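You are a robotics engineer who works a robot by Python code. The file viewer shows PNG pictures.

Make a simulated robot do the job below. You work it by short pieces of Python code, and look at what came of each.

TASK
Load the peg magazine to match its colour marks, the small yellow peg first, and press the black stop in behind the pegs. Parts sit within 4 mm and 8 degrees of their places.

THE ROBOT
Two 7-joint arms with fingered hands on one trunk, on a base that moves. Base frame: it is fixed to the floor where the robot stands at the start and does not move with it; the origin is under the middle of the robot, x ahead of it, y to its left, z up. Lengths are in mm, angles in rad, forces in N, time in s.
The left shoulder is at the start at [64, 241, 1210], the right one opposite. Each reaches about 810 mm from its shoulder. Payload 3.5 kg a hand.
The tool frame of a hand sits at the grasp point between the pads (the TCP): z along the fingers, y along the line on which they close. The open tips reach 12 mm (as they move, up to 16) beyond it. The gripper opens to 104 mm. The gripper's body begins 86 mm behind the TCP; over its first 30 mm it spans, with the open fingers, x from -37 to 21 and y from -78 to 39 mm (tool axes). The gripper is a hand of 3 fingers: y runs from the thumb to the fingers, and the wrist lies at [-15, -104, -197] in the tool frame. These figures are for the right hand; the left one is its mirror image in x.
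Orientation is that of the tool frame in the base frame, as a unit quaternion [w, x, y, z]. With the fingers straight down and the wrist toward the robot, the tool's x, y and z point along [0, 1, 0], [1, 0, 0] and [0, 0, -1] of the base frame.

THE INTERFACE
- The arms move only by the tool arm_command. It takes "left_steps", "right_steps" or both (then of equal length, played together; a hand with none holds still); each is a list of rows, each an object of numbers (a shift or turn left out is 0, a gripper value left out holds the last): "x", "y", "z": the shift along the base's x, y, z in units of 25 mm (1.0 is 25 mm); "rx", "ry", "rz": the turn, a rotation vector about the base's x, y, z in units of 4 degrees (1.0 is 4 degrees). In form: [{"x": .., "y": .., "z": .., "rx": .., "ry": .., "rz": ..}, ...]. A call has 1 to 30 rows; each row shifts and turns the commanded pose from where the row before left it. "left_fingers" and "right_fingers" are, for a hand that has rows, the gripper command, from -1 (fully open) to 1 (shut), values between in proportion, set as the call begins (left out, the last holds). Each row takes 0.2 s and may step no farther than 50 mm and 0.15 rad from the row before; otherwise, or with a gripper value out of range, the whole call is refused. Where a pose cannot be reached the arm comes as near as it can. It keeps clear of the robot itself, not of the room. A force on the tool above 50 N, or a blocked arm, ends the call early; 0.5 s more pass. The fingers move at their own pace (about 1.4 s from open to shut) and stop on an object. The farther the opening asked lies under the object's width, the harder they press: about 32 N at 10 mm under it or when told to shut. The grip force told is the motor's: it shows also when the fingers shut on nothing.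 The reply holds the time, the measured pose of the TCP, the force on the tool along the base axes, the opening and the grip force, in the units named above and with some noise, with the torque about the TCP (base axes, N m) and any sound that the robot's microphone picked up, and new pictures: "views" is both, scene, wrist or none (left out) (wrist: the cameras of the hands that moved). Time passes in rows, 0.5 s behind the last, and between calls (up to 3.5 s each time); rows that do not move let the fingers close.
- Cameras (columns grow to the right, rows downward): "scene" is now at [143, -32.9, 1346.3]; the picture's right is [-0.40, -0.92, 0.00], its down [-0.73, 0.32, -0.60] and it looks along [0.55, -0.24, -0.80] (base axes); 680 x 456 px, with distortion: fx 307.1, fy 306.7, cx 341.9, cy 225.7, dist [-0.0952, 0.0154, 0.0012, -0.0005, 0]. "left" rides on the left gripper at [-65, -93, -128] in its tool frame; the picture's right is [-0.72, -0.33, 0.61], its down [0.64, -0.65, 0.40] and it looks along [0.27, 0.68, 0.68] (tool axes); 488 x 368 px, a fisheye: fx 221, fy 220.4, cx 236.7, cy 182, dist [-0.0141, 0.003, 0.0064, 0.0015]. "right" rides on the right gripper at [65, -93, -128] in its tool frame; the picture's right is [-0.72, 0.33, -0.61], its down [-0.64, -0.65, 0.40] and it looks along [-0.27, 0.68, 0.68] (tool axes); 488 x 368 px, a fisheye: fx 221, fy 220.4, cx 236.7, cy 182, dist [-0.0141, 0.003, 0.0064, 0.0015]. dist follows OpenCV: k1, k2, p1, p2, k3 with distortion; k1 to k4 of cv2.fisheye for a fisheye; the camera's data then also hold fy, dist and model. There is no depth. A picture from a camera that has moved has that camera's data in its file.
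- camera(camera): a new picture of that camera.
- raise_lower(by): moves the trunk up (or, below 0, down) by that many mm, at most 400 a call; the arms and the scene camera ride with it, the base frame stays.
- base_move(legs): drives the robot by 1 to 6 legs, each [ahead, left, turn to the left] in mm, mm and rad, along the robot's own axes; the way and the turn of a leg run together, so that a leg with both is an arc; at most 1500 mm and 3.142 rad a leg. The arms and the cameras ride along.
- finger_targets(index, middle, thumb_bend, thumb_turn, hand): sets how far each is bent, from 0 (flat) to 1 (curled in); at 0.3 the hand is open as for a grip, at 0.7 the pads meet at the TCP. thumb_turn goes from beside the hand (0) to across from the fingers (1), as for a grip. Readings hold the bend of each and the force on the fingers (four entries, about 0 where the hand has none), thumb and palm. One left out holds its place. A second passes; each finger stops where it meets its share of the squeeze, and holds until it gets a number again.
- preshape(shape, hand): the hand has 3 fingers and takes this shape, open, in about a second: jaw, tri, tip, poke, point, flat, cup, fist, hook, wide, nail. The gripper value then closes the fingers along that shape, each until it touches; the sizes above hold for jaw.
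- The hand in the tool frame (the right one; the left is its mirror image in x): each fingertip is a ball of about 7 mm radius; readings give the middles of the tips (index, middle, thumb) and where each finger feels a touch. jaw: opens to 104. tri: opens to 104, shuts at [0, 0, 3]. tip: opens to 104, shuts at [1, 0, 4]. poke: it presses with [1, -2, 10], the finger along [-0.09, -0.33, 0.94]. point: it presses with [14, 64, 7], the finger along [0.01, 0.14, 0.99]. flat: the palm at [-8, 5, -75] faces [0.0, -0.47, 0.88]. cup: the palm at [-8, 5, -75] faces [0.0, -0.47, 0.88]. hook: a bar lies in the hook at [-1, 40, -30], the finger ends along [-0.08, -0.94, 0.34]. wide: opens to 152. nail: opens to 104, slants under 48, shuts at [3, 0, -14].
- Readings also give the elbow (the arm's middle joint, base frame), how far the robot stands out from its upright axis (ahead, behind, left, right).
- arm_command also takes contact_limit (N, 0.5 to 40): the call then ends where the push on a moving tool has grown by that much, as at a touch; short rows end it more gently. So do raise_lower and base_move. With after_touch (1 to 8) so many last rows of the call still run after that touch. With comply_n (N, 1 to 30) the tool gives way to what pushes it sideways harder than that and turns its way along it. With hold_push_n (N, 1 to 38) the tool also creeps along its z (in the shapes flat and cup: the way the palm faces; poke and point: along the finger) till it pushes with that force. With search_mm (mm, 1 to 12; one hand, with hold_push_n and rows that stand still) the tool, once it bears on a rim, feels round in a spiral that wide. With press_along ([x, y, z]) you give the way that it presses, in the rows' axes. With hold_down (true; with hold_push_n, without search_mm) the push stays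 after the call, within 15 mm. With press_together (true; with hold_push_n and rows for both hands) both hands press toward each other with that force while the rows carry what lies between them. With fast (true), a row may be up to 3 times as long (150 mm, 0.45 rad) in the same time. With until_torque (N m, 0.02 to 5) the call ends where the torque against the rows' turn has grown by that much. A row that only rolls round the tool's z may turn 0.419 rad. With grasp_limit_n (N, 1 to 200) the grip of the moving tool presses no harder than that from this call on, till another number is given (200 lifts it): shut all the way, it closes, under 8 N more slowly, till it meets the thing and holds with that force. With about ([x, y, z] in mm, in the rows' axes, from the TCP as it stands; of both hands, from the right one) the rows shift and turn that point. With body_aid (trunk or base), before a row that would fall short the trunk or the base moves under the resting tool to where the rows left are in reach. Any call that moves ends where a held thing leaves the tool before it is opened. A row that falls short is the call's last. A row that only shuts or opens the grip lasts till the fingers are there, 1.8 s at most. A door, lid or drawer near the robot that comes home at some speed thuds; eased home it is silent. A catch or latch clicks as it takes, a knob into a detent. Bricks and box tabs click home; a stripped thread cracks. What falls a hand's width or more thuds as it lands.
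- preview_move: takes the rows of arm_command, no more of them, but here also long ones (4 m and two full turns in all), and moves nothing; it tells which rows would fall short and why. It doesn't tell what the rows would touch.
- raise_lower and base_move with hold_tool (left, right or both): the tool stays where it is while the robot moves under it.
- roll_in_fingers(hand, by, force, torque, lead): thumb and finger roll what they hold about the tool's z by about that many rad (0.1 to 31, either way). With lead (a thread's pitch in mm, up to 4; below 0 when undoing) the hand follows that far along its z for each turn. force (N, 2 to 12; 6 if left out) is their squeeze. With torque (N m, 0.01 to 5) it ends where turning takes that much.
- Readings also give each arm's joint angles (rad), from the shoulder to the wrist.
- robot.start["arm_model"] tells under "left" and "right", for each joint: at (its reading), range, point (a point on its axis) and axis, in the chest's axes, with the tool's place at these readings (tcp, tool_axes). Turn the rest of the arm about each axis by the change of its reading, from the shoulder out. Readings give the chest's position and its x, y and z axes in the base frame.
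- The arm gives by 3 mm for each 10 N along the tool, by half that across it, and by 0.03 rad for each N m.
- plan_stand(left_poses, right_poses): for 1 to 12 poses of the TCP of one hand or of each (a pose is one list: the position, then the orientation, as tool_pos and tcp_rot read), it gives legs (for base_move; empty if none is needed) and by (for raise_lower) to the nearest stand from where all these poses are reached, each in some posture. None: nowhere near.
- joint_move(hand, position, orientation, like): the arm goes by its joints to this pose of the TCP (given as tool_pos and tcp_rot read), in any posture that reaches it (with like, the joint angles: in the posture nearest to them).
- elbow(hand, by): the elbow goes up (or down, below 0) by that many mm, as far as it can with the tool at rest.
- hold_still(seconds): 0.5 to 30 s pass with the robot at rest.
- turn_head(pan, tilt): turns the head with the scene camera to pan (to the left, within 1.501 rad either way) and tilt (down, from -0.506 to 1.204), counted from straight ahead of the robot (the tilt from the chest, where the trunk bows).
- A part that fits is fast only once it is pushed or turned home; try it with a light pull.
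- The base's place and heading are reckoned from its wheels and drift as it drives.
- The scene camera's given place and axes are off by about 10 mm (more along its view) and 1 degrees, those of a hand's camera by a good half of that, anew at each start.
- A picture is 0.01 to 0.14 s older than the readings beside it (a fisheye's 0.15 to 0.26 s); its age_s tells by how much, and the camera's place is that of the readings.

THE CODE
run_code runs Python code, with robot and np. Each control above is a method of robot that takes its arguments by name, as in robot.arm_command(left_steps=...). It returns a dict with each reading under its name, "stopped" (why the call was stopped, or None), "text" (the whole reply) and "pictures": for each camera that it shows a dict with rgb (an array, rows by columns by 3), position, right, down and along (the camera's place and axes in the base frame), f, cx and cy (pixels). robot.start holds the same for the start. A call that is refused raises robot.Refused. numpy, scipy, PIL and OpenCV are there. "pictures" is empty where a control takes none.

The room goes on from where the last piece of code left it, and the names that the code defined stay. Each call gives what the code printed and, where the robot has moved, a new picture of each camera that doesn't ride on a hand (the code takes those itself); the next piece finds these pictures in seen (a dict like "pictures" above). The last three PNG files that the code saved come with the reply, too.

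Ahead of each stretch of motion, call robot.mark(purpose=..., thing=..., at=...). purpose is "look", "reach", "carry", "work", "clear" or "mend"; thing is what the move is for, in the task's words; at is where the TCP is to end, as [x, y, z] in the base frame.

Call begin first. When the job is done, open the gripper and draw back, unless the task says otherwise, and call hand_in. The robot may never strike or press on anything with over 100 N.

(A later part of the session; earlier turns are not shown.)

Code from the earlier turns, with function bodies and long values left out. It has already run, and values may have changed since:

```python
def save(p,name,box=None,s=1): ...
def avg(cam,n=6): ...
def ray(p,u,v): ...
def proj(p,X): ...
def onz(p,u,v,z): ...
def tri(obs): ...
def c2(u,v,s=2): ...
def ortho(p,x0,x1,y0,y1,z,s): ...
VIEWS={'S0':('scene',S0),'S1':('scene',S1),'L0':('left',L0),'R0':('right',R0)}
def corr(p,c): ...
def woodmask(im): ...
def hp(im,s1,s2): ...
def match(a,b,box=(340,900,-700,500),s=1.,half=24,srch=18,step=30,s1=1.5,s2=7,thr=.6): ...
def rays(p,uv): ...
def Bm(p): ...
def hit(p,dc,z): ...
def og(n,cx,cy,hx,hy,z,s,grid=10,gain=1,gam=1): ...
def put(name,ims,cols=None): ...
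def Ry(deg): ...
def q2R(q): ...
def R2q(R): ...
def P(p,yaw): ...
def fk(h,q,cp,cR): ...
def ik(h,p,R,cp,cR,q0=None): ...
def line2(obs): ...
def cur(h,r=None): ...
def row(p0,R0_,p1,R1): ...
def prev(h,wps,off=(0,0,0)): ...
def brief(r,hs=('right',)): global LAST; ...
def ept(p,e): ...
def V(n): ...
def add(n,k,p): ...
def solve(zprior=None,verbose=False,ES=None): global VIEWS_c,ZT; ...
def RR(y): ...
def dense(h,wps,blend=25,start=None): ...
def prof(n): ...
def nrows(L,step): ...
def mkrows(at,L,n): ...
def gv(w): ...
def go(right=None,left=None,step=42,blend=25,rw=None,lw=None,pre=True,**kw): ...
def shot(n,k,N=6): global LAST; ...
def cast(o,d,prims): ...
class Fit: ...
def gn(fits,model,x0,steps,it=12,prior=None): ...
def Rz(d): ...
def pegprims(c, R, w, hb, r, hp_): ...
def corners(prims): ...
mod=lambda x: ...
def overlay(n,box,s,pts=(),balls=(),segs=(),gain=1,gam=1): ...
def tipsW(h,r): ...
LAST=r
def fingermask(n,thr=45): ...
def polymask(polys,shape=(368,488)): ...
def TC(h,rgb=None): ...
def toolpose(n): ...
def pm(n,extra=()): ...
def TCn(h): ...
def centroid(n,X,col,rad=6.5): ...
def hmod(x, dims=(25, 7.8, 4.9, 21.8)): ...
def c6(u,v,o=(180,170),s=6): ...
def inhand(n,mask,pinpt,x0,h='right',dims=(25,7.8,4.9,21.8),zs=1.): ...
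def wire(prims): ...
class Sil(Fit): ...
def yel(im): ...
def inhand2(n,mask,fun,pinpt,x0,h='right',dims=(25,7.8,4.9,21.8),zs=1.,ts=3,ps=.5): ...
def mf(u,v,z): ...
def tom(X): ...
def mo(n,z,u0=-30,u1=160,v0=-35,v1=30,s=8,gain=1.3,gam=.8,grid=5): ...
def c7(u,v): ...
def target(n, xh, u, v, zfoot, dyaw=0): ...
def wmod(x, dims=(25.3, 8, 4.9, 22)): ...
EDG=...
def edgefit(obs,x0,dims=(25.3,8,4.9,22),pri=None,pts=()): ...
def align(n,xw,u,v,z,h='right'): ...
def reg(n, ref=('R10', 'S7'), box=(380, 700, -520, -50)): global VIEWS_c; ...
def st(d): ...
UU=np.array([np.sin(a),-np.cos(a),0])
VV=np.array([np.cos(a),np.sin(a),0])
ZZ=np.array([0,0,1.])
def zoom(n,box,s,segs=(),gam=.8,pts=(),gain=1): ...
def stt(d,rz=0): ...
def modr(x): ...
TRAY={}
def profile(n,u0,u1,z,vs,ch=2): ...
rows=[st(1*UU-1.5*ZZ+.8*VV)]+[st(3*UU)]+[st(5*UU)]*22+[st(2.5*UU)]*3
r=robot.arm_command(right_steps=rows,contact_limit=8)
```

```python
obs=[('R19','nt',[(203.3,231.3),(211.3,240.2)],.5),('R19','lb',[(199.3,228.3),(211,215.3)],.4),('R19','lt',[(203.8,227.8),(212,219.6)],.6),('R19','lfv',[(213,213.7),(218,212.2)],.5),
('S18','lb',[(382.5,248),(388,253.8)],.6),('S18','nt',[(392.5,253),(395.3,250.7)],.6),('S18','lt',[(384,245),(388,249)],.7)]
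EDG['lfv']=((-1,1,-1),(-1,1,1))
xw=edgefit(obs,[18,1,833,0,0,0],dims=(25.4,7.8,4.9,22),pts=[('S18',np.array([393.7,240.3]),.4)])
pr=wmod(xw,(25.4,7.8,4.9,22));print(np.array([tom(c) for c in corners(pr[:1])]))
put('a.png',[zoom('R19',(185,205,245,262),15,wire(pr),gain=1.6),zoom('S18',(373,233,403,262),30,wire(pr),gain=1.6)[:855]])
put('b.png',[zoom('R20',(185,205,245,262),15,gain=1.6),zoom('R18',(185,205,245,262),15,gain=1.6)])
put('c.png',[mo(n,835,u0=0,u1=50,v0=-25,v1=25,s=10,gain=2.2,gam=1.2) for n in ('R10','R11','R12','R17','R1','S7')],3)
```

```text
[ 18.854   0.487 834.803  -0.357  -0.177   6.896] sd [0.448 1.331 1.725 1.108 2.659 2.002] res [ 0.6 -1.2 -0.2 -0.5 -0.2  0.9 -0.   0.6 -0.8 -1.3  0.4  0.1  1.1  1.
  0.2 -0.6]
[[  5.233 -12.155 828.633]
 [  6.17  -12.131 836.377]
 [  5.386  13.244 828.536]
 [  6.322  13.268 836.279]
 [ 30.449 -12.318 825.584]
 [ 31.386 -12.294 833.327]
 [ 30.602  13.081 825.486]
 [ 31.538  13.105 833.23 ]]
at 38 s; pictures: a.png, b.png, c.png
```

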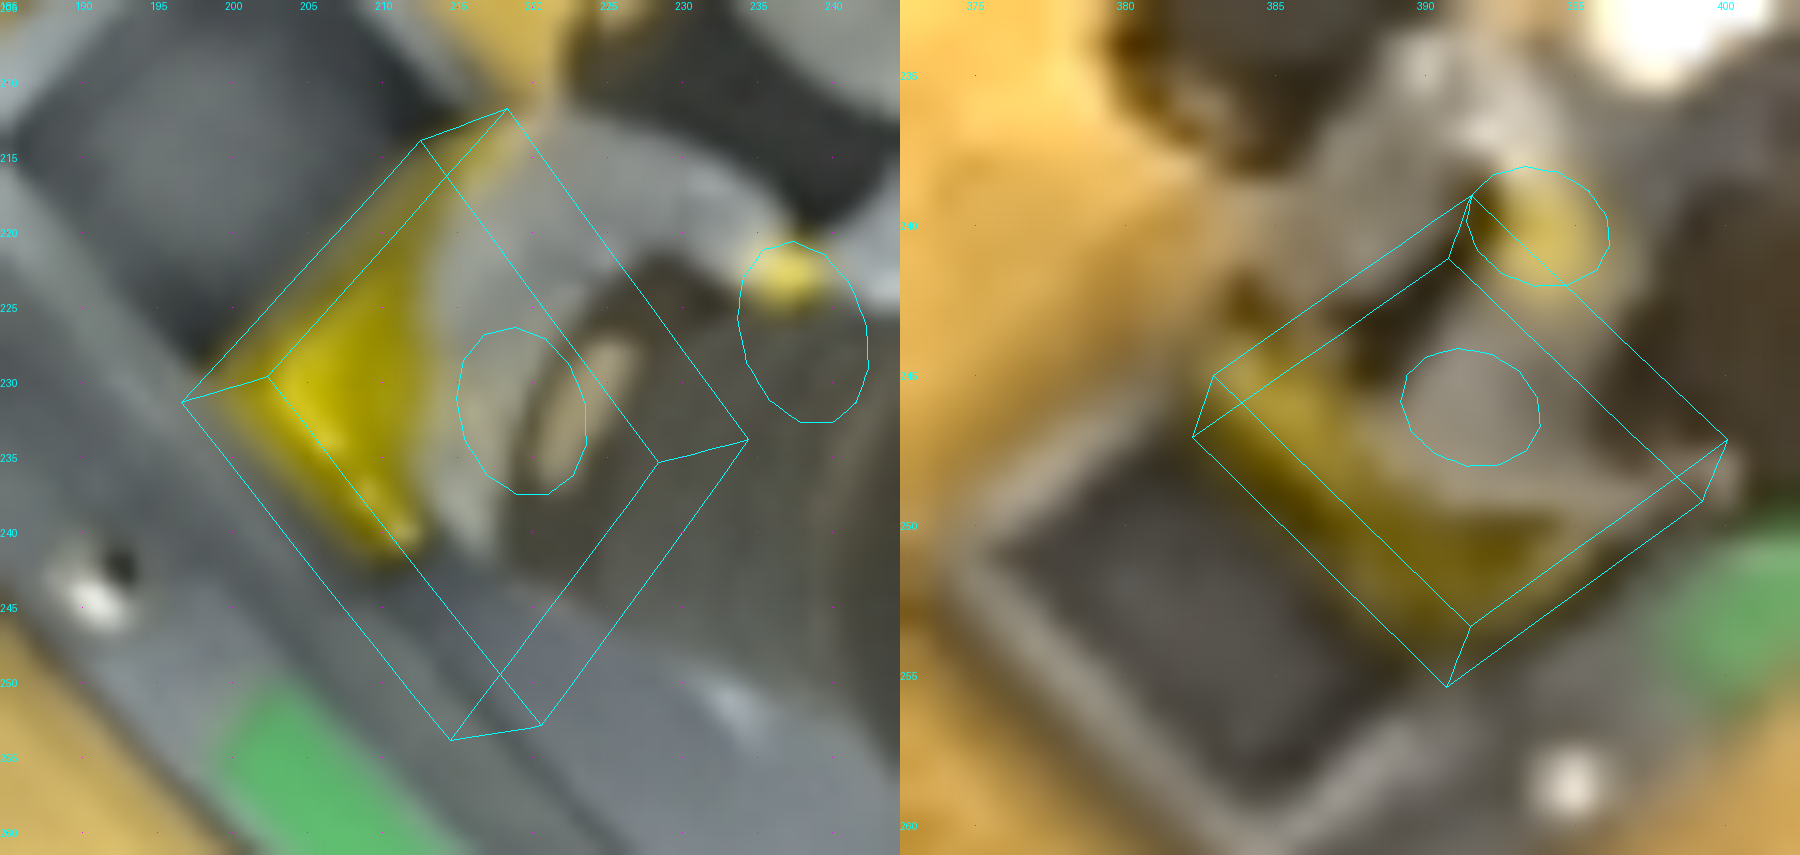

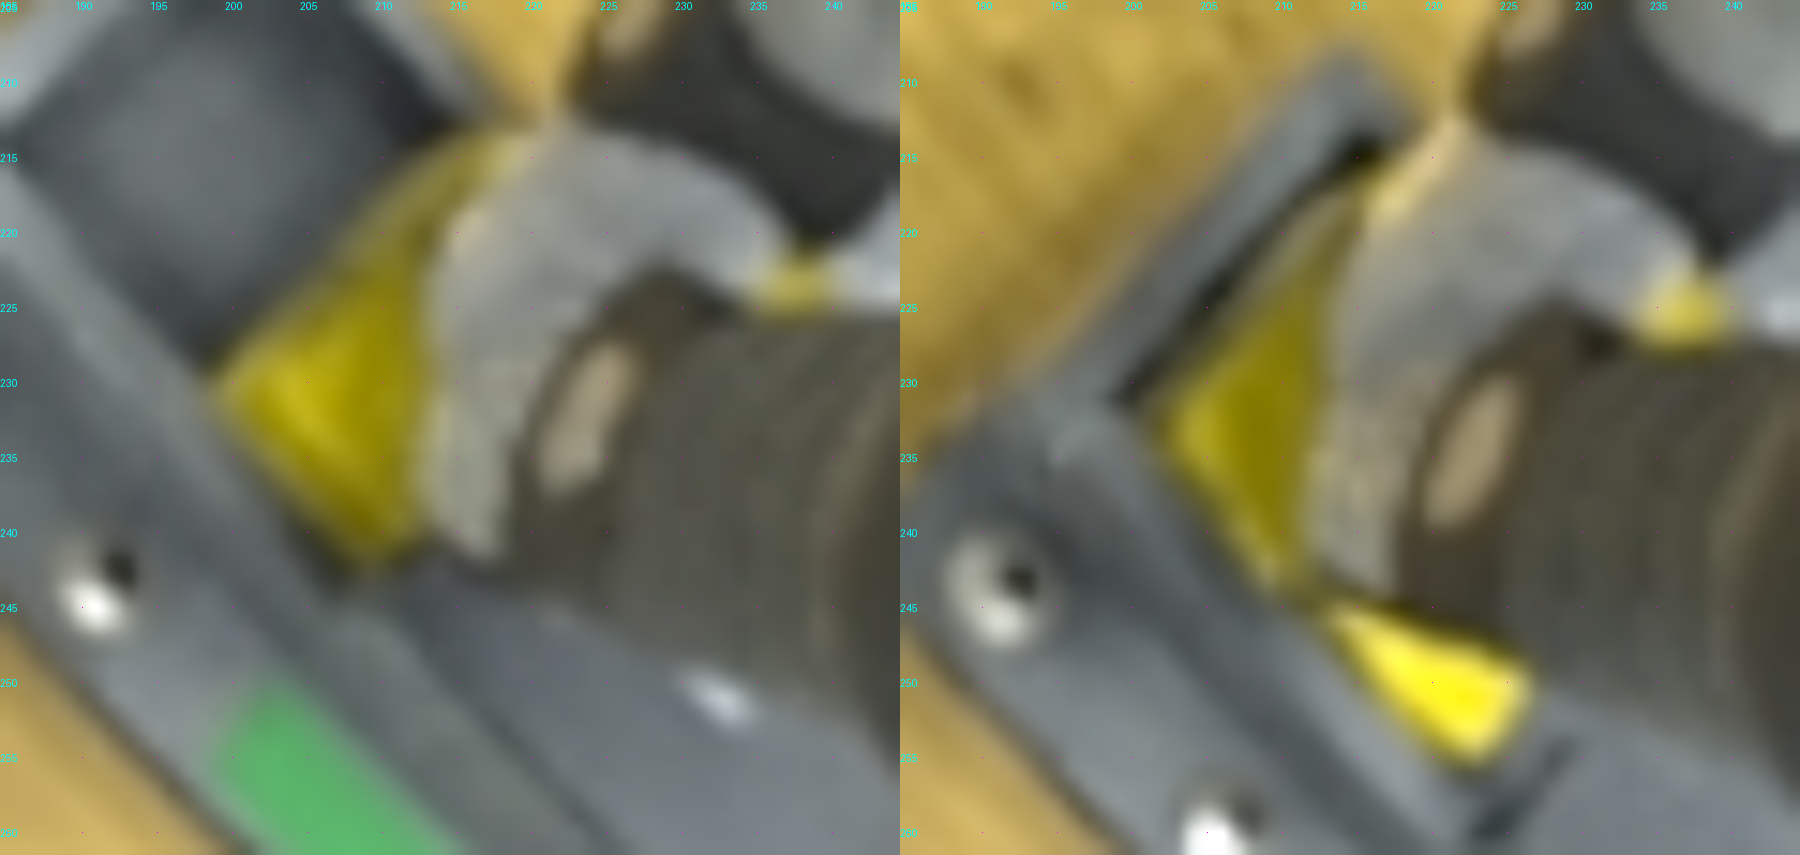

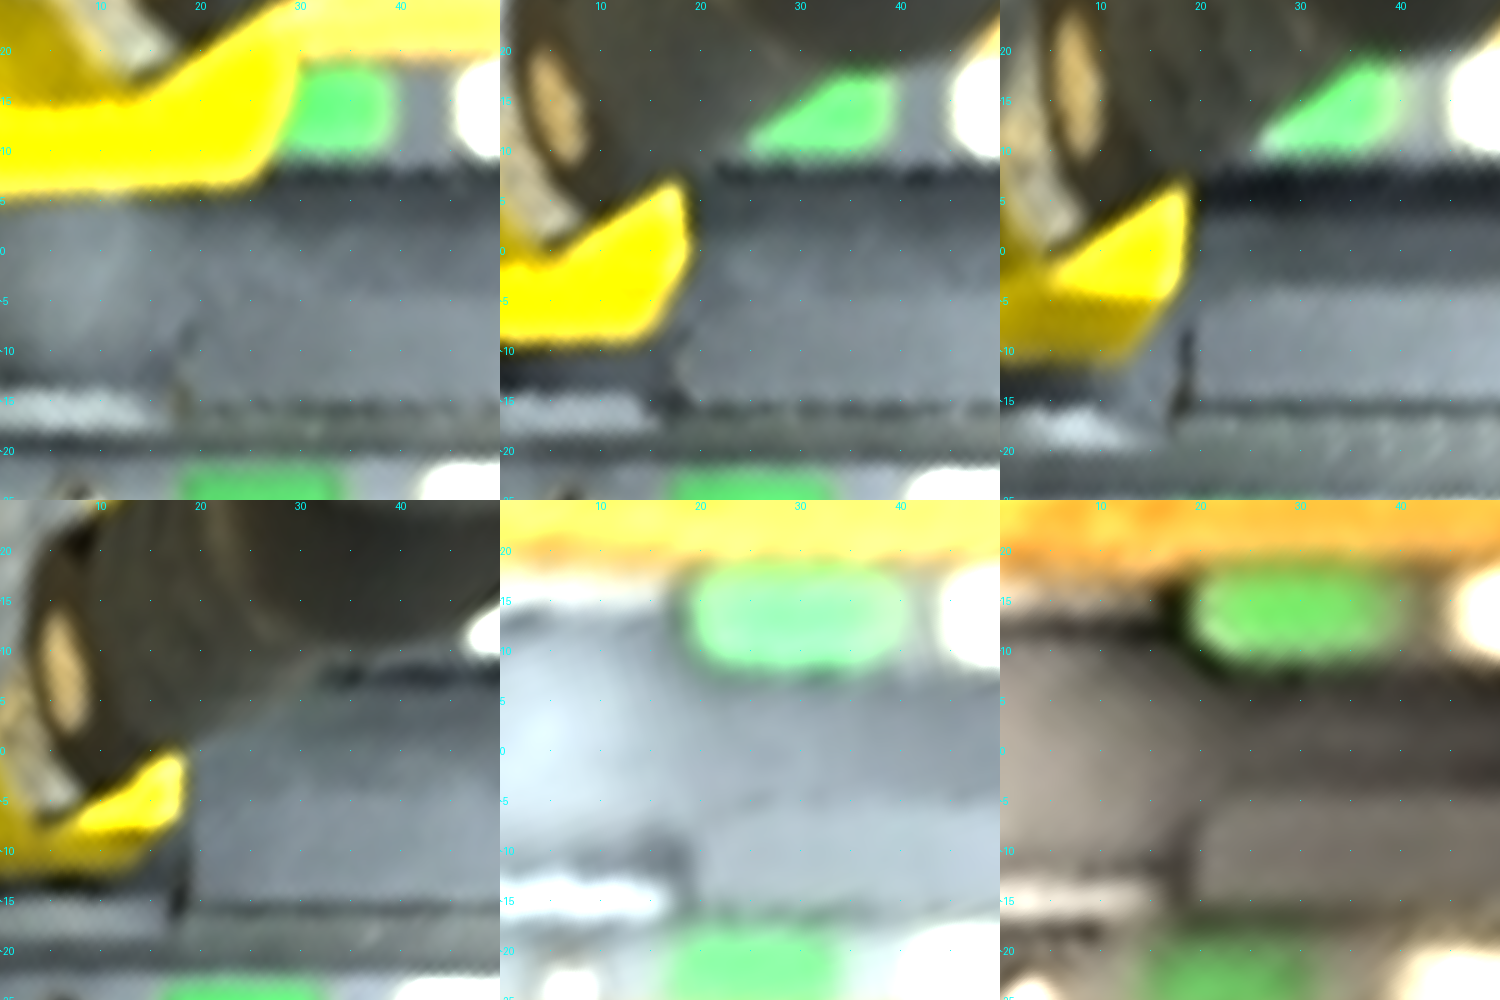

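```python
robot.mark(purpose='mend',thing='small yellow peg',at=[451,-369,848])
r=robot.arm_command(right_steps=[st(-1.6*UU-.4*VV),st(-1.6*UU-.2*VV),{},{}],hold_push_n=4,press_along=[0,0,-1]);brief(r)
shot('R21','right');shot('S20','scene');reg('R21',box=(420,750,-600,-150));reg('S20');print(tom(toolpose('R21')[0]),tom(cur('right')[0]))
put('c.png',[mo(n,831,u0=-20,u1=45,v0=-25,v1=30,s=9,gain=1.8) for n in ('R18','R21','S17','S20')],2)
```

```text
t 38.6 stopped: None
right [ 452.1 -371.9  848.9] yaw 26.23 z [ 0.068  0.007 -0.998] F [-0.6, 0.1, 2.5] T [-0.04, -0.07, 0.01] w 0.0 gf 14.0 
  tips [[6.1, -0.5, 1.4], [-11.3, 9.6, 5.0], [0.7, -6.8, 2.0]] ff [0.0, 10.3, 0.1, 0.0, 14.0, 0.0] q [-0.267, 0.744, -0.126, 2.246, 0.559, -0.963, 0.072] elbow [101.9, -558.1, 1035.5]
  > left_mean force: [0.01, 0.17, 0.24]
  > right_mean force: [-1.15, -1.04, 3.21]
  > right_touch: [-, [-7.4, 6.2, 4.7], [1.1, -1.4, 1.8]]
  > right joints allow a turn about the tool's z of: [1.222, -4.538]
reg R21 118 [ 0.034  1.202  0.285 -0.002 -0.    -0.002] 0.12
reg S20 263 [ 0.31  -0.435 -0.197 -0.001  0.001 -0.   ] 0.06
[ 17.063  -1.536 849.539] [ 16.174  -2.928 848.9  ]
at 39 s; pictures: scene, c.png
```

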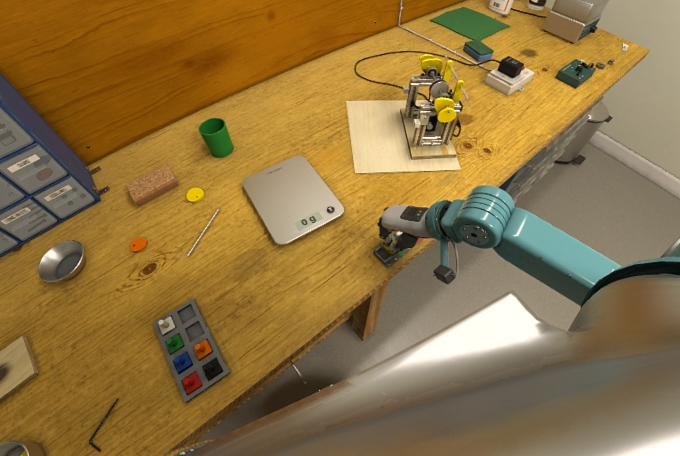

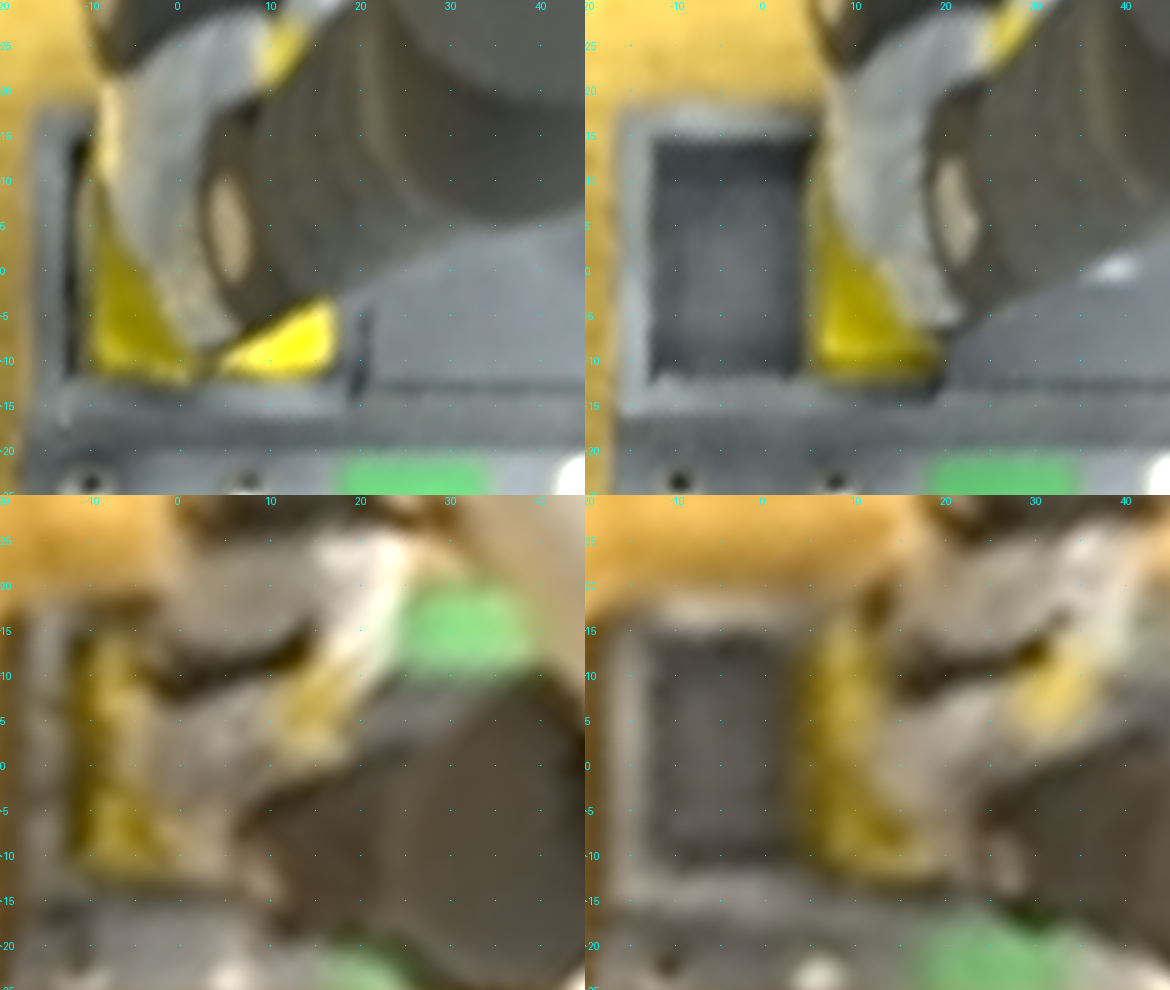

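```python
robot.mark(purpose='work',thing='small yellow peg',at=[float(a) for a in cur('right')[0]+116*UU])
rows=[st(-1.5*VV),st(1.5*UU-.3*VV),st(3*UU)]+[st(5*UU)]*22+[st(2.5*UU)]*3
r=robot.arm_command(right_steps=rows,contact_limit=8,hold_push_n=4,press_along=[0,0,-1]);brief(r)
shot('R22','right');shot('S21','scene');reg('R22',box=(420,750,-600,-150));reg('S21');print(tom(toolpose('R22')[0]),tom(cur('right')[0]))
put('c.png',[mo(n,835,u0=-25,u1=165,v0=-30,v1=35,s=7,gain=1.5) for n in ('R22','S21')],1)
```

```text
t 40.1 stopped: stopped in row 5 (right hand): the force on the tool changed by as much as was asked; the commanded pose now lies on the row's line, as far along as the tool got
right [ 451.7 -373.   850.1] yaw 26.53 z [ 0.069  0.016 -0.998] F [0.4, 1.4, -0.4] T [0.01, -0.05, 0.03] w 0.3 gf 13.5 
  tips [[5.7, -0.3, 1.5], [-11.0, 9.4, 6.4], [0.8, -5.9, 2.7]] ff [0.1, 10.7, 0.1, 0.0, 13.2, 0.1] q [-0.279, 0.759, -0.113, 2.244, 0.583, -0.944, 0.066] elbow [101.2, -562.0, 1040.0]
  > right_touch: [-, [-7.3, 7.0, 4.8], [0.3, -1.2, 2.1]]
  > right joints allow a turn about the tool's z of: [1.222, -4.363]
  > stopped in row 5 (right hand): the force on the tool changed by as much as was asked; the commanded pose now lies on the row's line, as far along as the tool got
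reg R22 118 [ 0.225  0.197  0.728  0.001 -0.001 -0.002] 0.11
reg S21 264 [ 0.34  -0.417 -0.075 -0.001  0.001 -0.   ] 0.06
[ 19.392  -3.04  850.176] [ 17.143  -3.584 850.1  ]
at 40 s; pictures: scene, c.png
```

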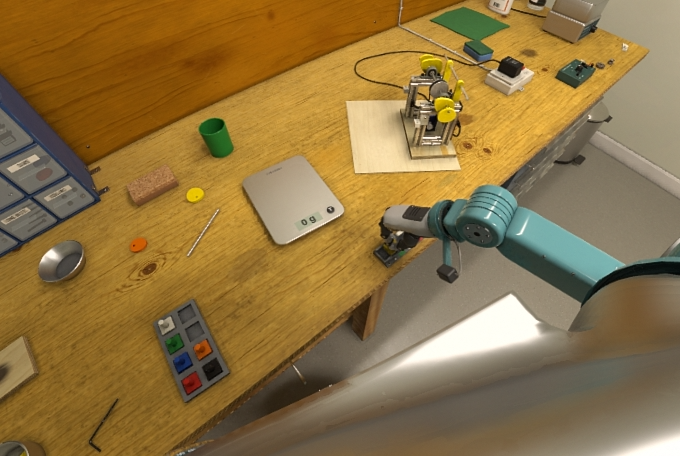

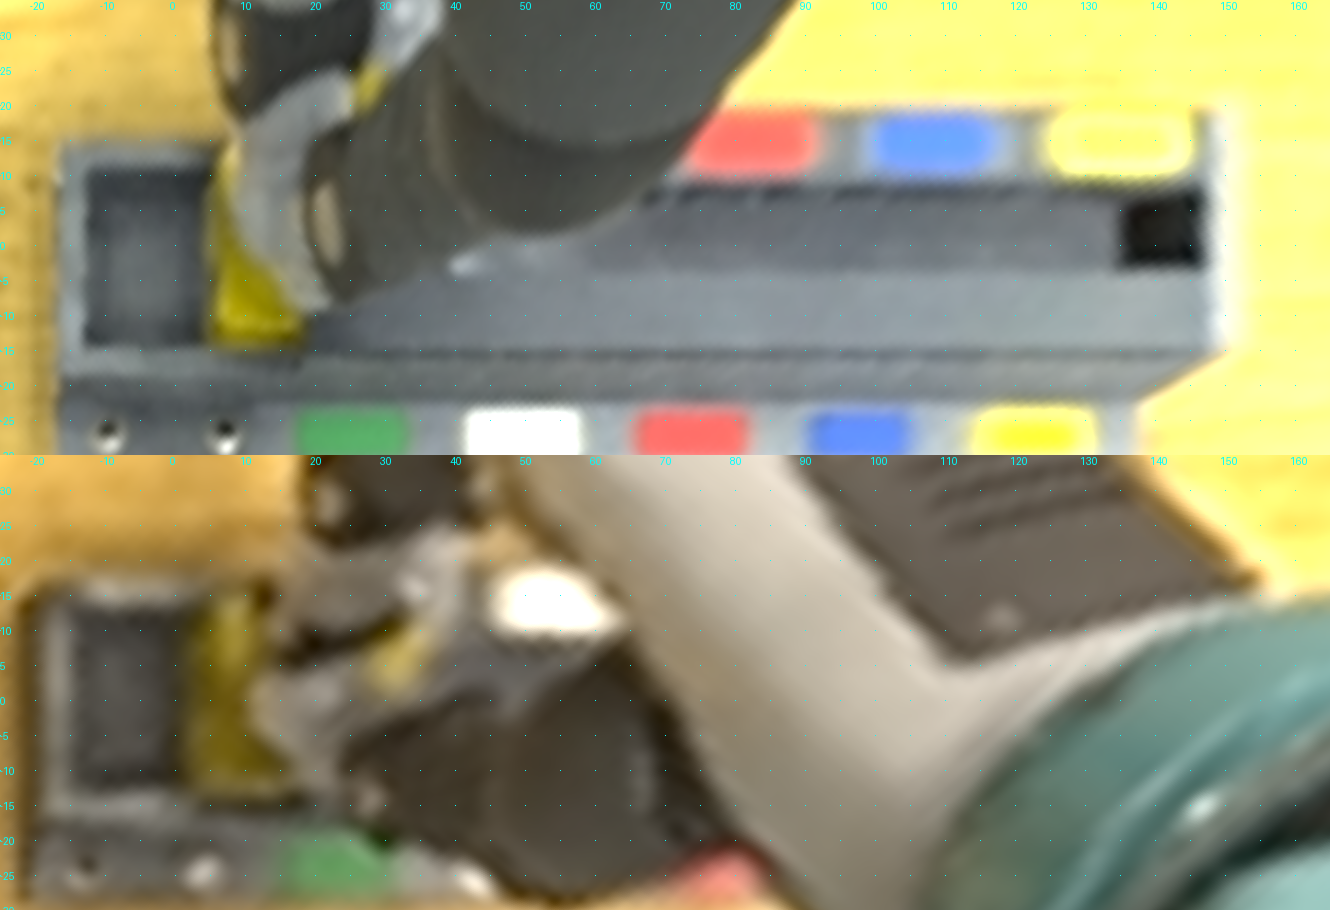

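```python
print(LAST['right_bend'])
robot.mark(purpose='mend',thing='small yellow peg',at=[float(a) for a in cur('right')[0]])
r=robot.finger_targets(index=0.72,middle=0.585,thumb_bend=0.6,hand='right');brief(r);print(r['right_bend'])
shot('R23','right');shot('S22','scene');reg('R23',box=(420,750,-600,-150));reg('S22');pc,Rc=toolpose('R23');print(tom(pc),[tom(pc+Rc@np.array(a)).round(1) for a in r['right_fingertips']])
put('c.png',[mo(n,832,u0=-20,u1=60,v0=-30,v1=35,s=9,gain=1.8) for n in ('R23','S22')],2)
```

```text
[0.73, 0.66, 0.7, 1.0]
t 41.0 stopped: None
right [ 448.  -374.8  849.1] yaw 26.52 z [ 0.063  0.018 -0.998] F [-4.8, 1.5, 1.3] T [0.02, 0.0, 0.05] w 5.6 gf 2.1 
  tips [[4.9, 1.9, 1.6], [-11.2, 21.8, 5.8], [-0.6, -18.3, 2.1]] ff [4.0, 0.0, 0.0, 0.0, 0.0, 0.0] q [-0.281, 0.759, -0.113, 2.244, 0.585, -0.946, 0.066] elbow [101.2, -562.0, 1040.0]
  > left_mean force: [0.17, -0.09, 0.17]
  > right_mean force: [-2.2, 1.74, 0.4]
  > right_touch: [[-0.2, 5.0, 1.1], -, -]
[0.72, 0.58, 0.62, 1.0]
reg R23 115 [-0.024  1.127  0.755  0.    -0.001 -0.002] 0.13
reg S22 264 [ 0.273 -0.376 -0.191 -0.001  0.001 -0.   ] 0.06
[ 19.166  -4.518 849.985] [array([ 14. ,  -3.6, 848.4]), array([ 25.4,  19.5, 845.7]), array([ 23.7, -22.1, 846.7])]
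at 41 s; pictures: scene, c.png
```

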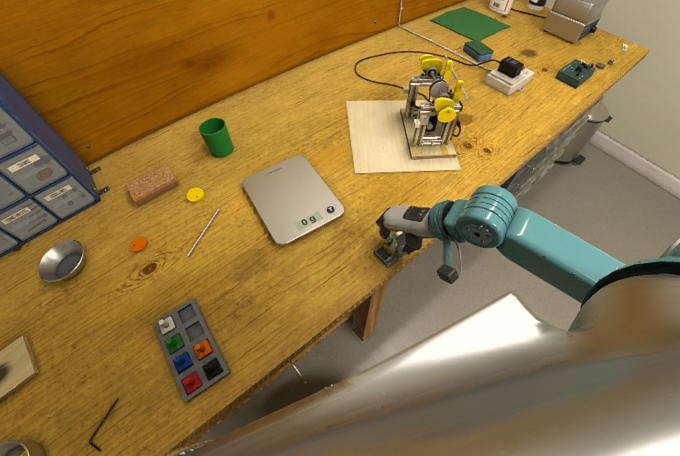

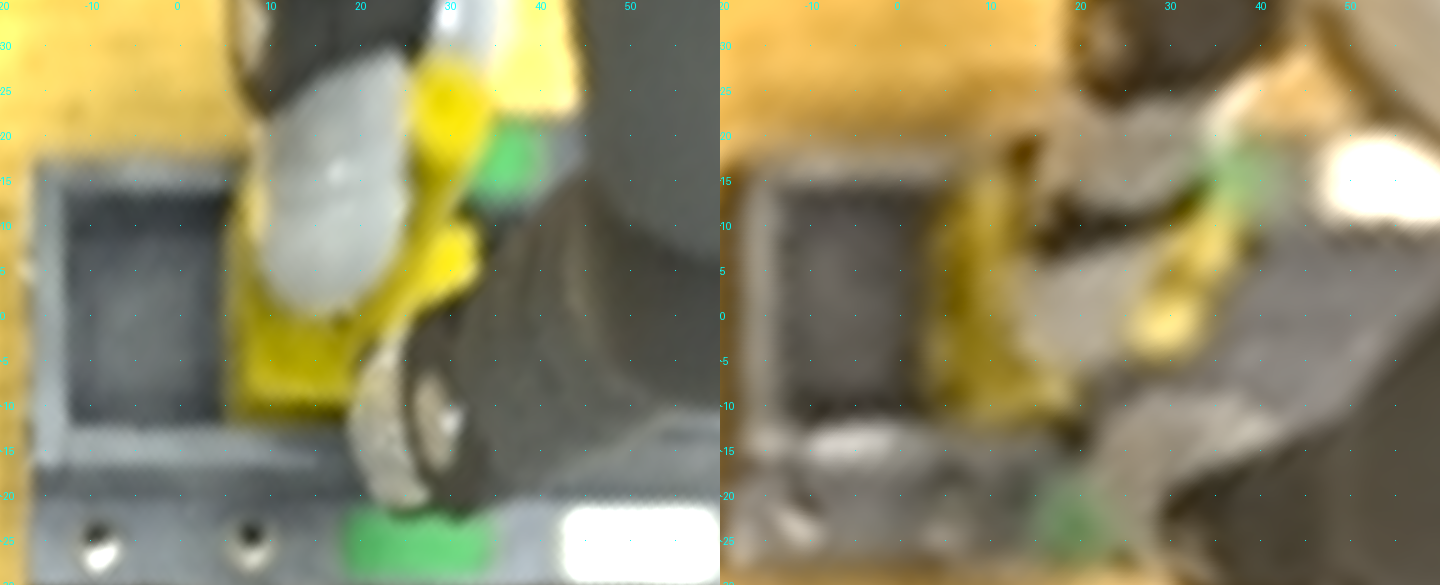

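```python
r=robot.arm_command(right_steps=[st(-4*UU+1*VV),st(-3*UU+3*VV-1.5*ZZ),st(-.5*UU+1*VV-2*ZZ)]);brief(r)
shot('R24','right');shot('S23','scene');reg('R24',box=(420,750,-600,-150));reg('S23');pc,Rc=toolpose('R24');print(tom(pc),[tom(pc+Rc@np.array(a)).round(1) for a in r['right_fingertips']])
put('c.png',[mo(n,832,u0=-20,u1=60,v0=-30,v1=35,s=9,gain=1.8) for n in ('R24','S23')],2)
pr=wmod([18.5,1.25,832,0,0,0],(25.4,7.8,4.9,22))
put('a.png',[zoom('R24',(190,205,250,262),15,wire(pr),gain=1.6),zoom('S23',(373,233,403,262),30,wire(pr),gain=1.6)[:855]])
```

```text
t 42.3 stopped: None
right [ 454.5 -366.8  846.8] yaw 26.53 z [ 0.064  0.017 -0.998] F [-0.3, 0.2, 1.3] T [-0.02, 0.03, -0.01] w 9.8 gf 0.7 
  tips [[5.6, 2.0, 0.6], [-10.8, 22.0, 4.4], [-0.8, -21.8, 3.7]] ff [0.0, 0.0, 0.0, 0.1, 0.9, 0.1] q [-0.251, 0.733, -0.145, 2.234, 0.555, -0.96, 0.072] elbow [104.2, -552.0, 1031.7]
  > right_touch: [-, -, [-2.5, -18.9, 9.1]]
  > right joints allow a turn about the tool's z of: [1.047, -4.538]
reg R24 116 [ 0.883 -0.742  0.394  0.002 -0.     0.001] 0.12
reg S23 261 [ 0.267 -0.426 -0.17  -0.001  0.001 -0.   ] 0.06
[ 12.626   1.486 847.483] [array([  6.7,   2.3, 846.9]), array([ 18.4,  25.5, 844.7]), array([ 18.1, -19.3, 842.4])]
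at 42 s; pictures: scene, c.png, a.png
```

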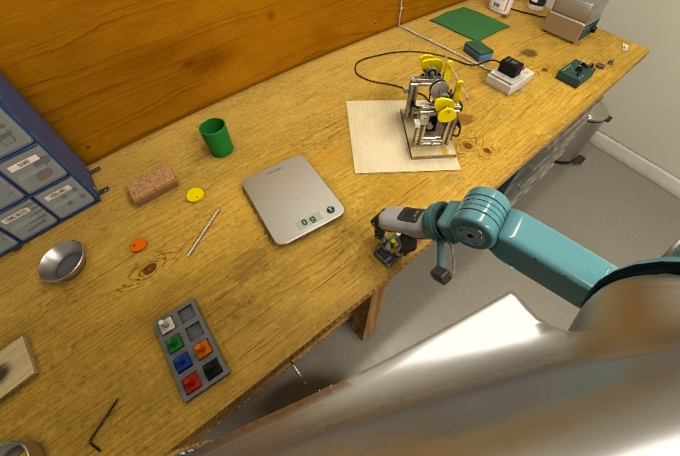

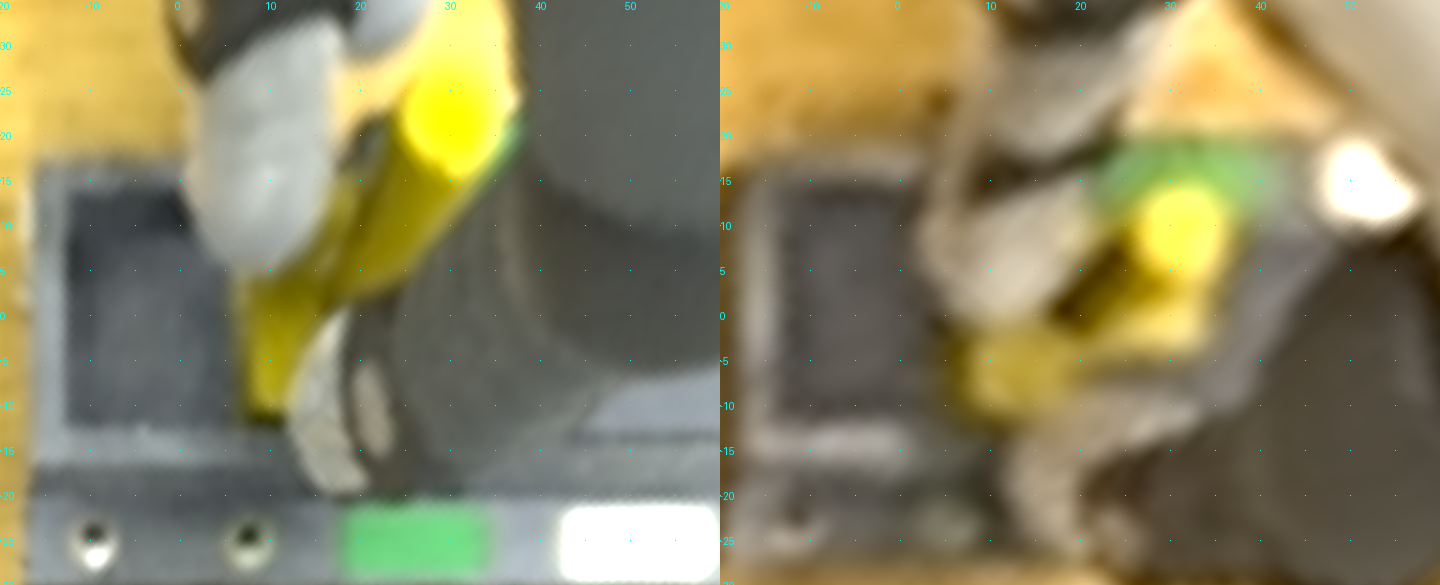

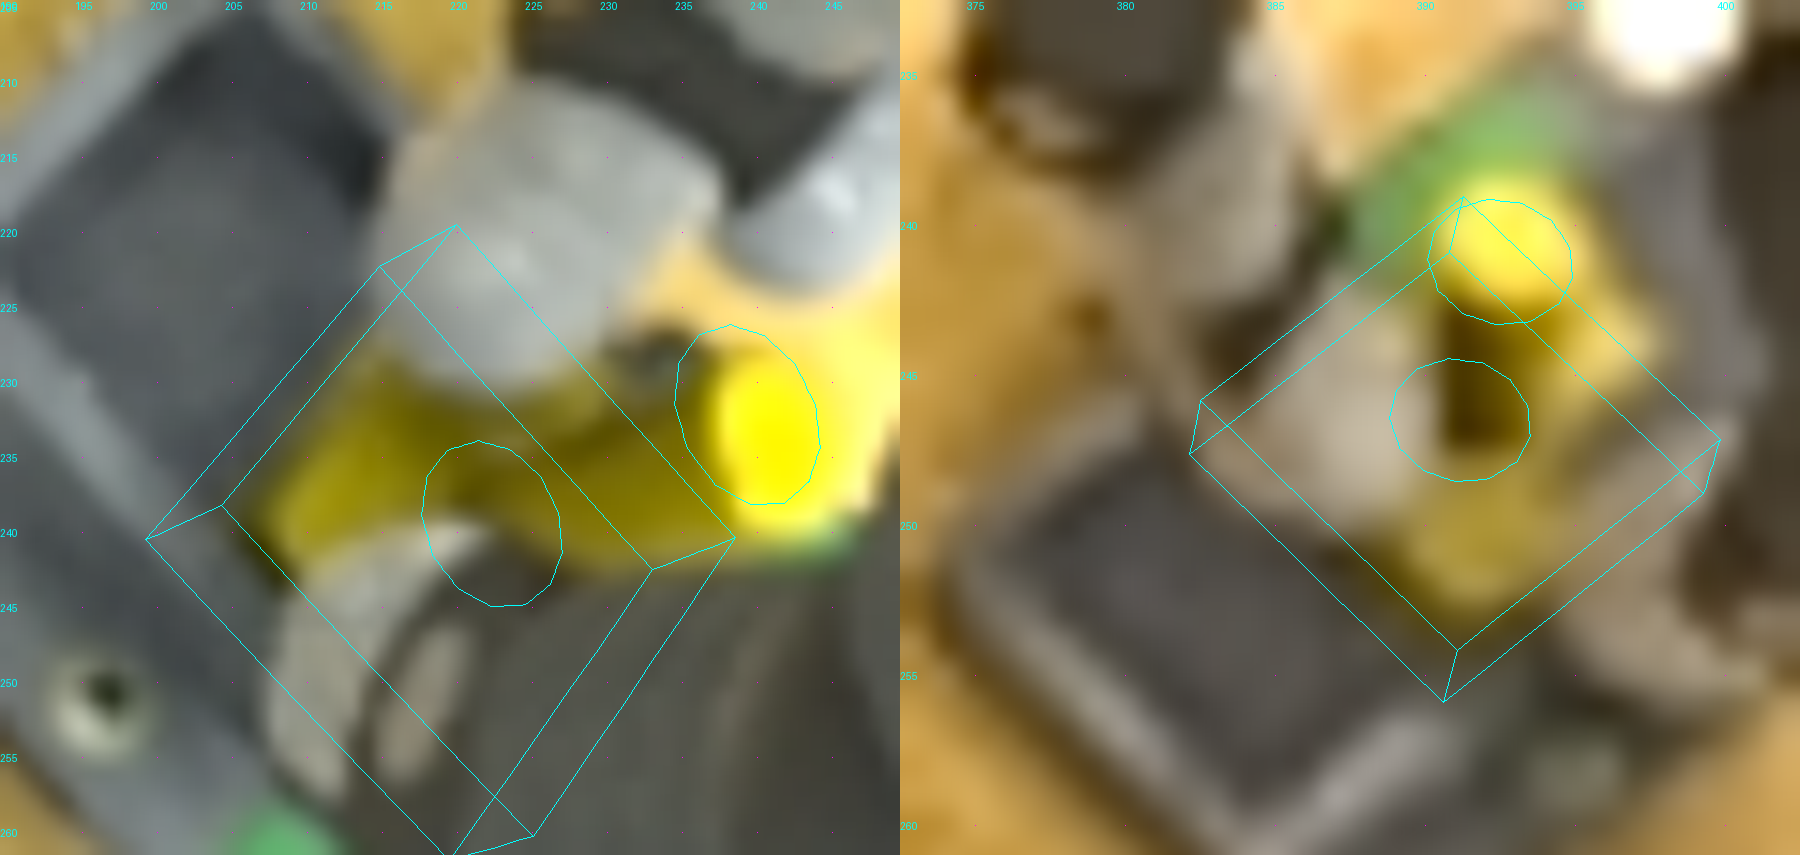

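```python
r=robot.finger_targets(middle=0.5,thumb_bend=0.48,hand='right');brief(r)
robot.mark(purpose='work',thing='small yellow peg',at=[float(a) for a in cur('right')[0]+118*UU-3*ZZ])
rows=[st(1*UU-2.8*ZZ-.8*VV),st(3*UU-.5*ZZ)]+[st(5*UU)]*22+[st(2.5*UU)]*4
r=robot.arm_command(right_steps=rows,contact_limit=4);brief(r)
shot('R25','right');shot('S24','scene');reg('R25',box=(420,750,-600,-150));reg('S24');pc,Rc=toolpose('R25');print(tom(pc),[tom(pc+Rc@np.array(a)).round(1) for a in r['right_fingertips']])
put('c.png',[mo(n,835,u0=-25,u1=165,v0=-30,v1=35,s=7,gain=1.5) for n in ('R25','S24')],1)
```

```text
t 43.2 stopped: None
right [ 454.5 -366.9  846.5] yaw 26.53 z [ 0.064  0.017 -0.998] F [-0.2, 0.7, 0.4] T [0.0, 0.02, -0.01] w 25.4 gf 0.0 
  tips [[5.6, 2.0, 0.6], [-11.0, 33.3, 3.4], [-5.5, -36.5, 2.8]] ff [0.1, 0.0, 0.1, 0.0, 0.1, 0.0] q [-0.253, 0.733, -0.145, 2.234, 0.555, -0.958, 0.07] elbow [104.2, -552.0, 1031.7]
  > left_mean force: [0.15, 0.16, 0.17]
  > right_mean force: [-0.23, 0.15, 0.17]
t 49.5 stopped: stopped in row 28 (right hand): the force on the tool changed by as much as was asked; the commanded pose now lies on the row's line, as far along as the tool got
right [ 482.3 -481.   843.7] yaw 26.52 z [ 0.065  0.018 -0.998] F [-0.6, 3.2, -1.6] T [-0.02, -0.02, 0.01] w 24.9 gf 1.8 
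  tips [[4.5, 1.2, 0.8], [-11.0, 33.3, 3.4], [-4.2, -35.2, 2.7]] ff [3.3, 0.1, 0.0, 0.0, 0.1, 0.1] q [-0.307, 1.021, 0.0, 1.963, 1.037, -0.689, -0.19] elbow [120.3, -614.6, 1097.0]
  > right_touch: [[-0.1, 1.3, 1.2], -, -]
  > right joints allow a turn about the tool's z of: [2.618, -3.142]
  > stopped in row 28 (right hand): the force on the tool changed by as much as was asked; the commanded pose now lies on the row's line, as far along as the tool got
reg R25 117 [ 0.565  1.141 -0.357  0.001  0.003 -0.   ] 0.07
reg S24 272 [ 0.252 -0.251 -0.181 -0.001  0.001 -0.   ] 0.06
[130.916   0.418 844.864] [array([126.3,   0.7, 844.1]), array([134.5,  35.5, 843.8]), array([142.6, -32.8, 839.9])]
at 49 s; pictures: scene, c.png
```

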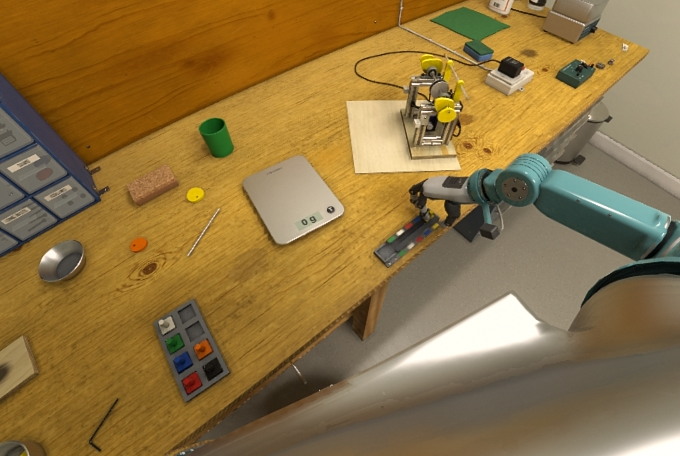

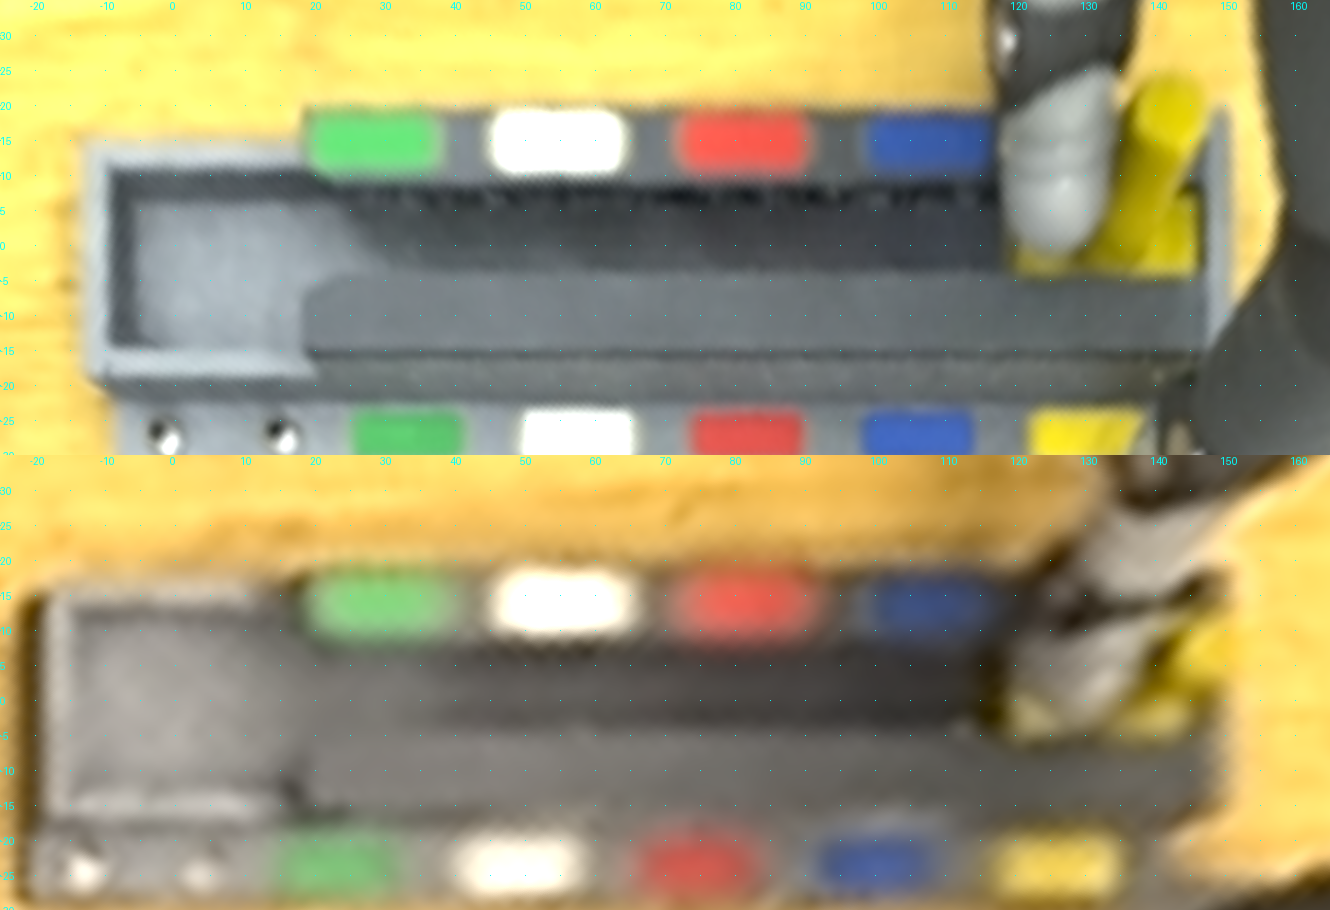

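```python
for yw in (41,131):
  for c in 'brwg':
    x=TRAY[c];p,R=cur('right');w=[([452,-356,890],44),([430,-150,890],(44+yw)/2),([x[0],x[1],890],yw),([x[0],x[1],848],yw)];rows=[]
    for q,y in w: rows.append(row(p,R,np.array(q,float),Ry(y)));p,R=np.array(q,float),Ry(y)
    print(yw,c,robot.preview_move(right_steps=rows)['text'].split('\n')[0])
cp=np.array(LAST['chest position']);cR=np.array(LAST['chest axes']).T
for yw in (41,131):
  for c in 'rw':
    q,e=ik('right',np.array([*TRAY[c][:2],848]),Ry(yw),cp,cR,np.array([.4,.2,-.8,1.9,.3,-1.4,.2]));pts=fk('right',q,cp,cR)[2];print(yw,c,round(e,1),q.round(2),pts[3].round(),pts[5].round())
```

```text
41 b every row is in reach
41 r every row is in reach
41 w every row is in reach
41 g every row is in reach
131 b every row is in reach
131 r every row is in reach
131 w right hand would fall short: row 3, 4 (row 3: joint 2 at its end (1 is at the shoulder); short by 9.0 mm and 0.035 rad; the last pose is in reach with the trunk moved by -150.0 mm; with body_aid the robot looks for a place from which the rows are in reach)
131 g every row is in reach
41 r 0.0 [ 0.26 -0.19 -1.2   1.71 -0.21 -1.38  0.49] [ 215. -271.  970.] [ 306.  -18. 1045.]
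41 w 0.0 [ 0.53 -0.33 -1.01  1.3  -0.02 -1.19  0.38] [ 288. -235. 1011.] [ 424.    7. 1045.]
131 r 0.0 [ 0.62 -0.29 -1.    1.24  0.91 -1.52 -1.18] [ 311. -245. 1020.] [ 455.   -7. 1045.]
131 w 17.5 [ 1.19 -0.39 -1.57  0.57  1.84 -1.12 -1.5 ] [ 393. -213. 1133.] [ 555.   -1. 1049.]
at 49 s; pictures: scene
```

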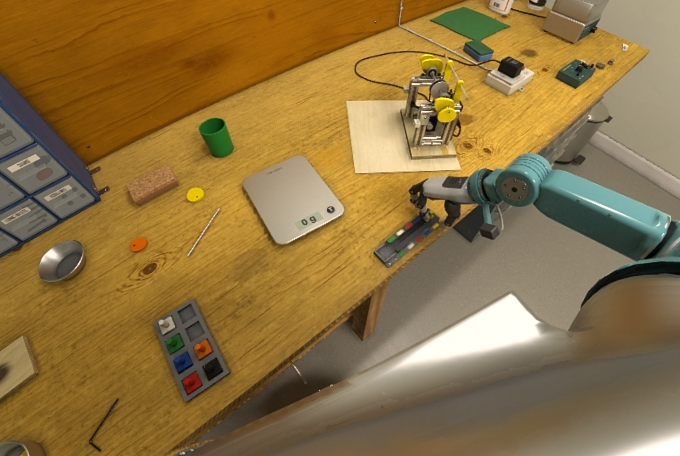

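```python
def leave():
    p,R=cur('right');q=p-14*UU+32*ZZ
    robot.mark(purpose='clear',thing='peg magazine',at=[float(a) for a in q])
    r=robot.arm_command(right_steps=[st(-4*UU+1*ZZ),st(-3*UU+12*ZZ),st(-7*UU+19*ZZ)]);brief(r)
def fetch(c,name,yw=41.):
    x=TRAY[c];tg=np.array([x[0],x[1],869.])+Ry(yw)@[1,-1.1,0]
    robot.mark(purpose='reach',thing=name,at=[float(a) for a in tg])
    go(right=[([455,-200,900],35),(tg+[4,-25,22],yw),(tg,yw)],step=44,blend=30,rw=21)
leave();fetch('b','blue peg')
shot('R26','right');shot('S25','scene')
save(VIEWS['R26'][1],'r.png',s=2)
```

```text
t 50.5 stopped: None
right [ 478.8 -468.6  874.1] yaw 26.53 z [ 0.064  0.017 -0.998] F [0.2, -0.3, -0.5] T [-0.05, 0.01, 0.01] w 24.7 gf 0.1 
  tips [[5.7, 2.1, 1.7], [-11.0, 33.3, 3.4], [-4.2, -35.2, 2.7]] ff [0.0, 0.1, 0.0, 0.0, 0.0, 0.0] q [-0.346, 1.044, 0.072, 2.082, 0.991, -0.764, -0.082] elbow [113.7, -618.0, 1105.8]
  > right joints allow a turn about the tool's z of: [2.269, -3.316]
rows 15
t 54.0 stopped: None
right [413.1  71.1 869.1] yaw 40.97 z [ 0.005  0.002 -1.   ] F [0.0, -0.2, -0.4] T [0.01, 0.03, -0.03] w 18.3 gf 0.1 
  tips [[6.7, 16.6, 4.1], [-11.2, 17.9, 4.2], [-0.2, -17.6, 2.6]] ff [0.1, 0.0, 0.1, 0.0, 0.0, 0.0] q [0.613, -0.162, -1.344, 1.641, 0.056, -1.401, 0.735] elbow [305.6, -282.3, 1005.8]
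  > right joints allow a turn about the tool's z of: [0.0, -1.92]
at 54 s; pictures: scene, r.png
```

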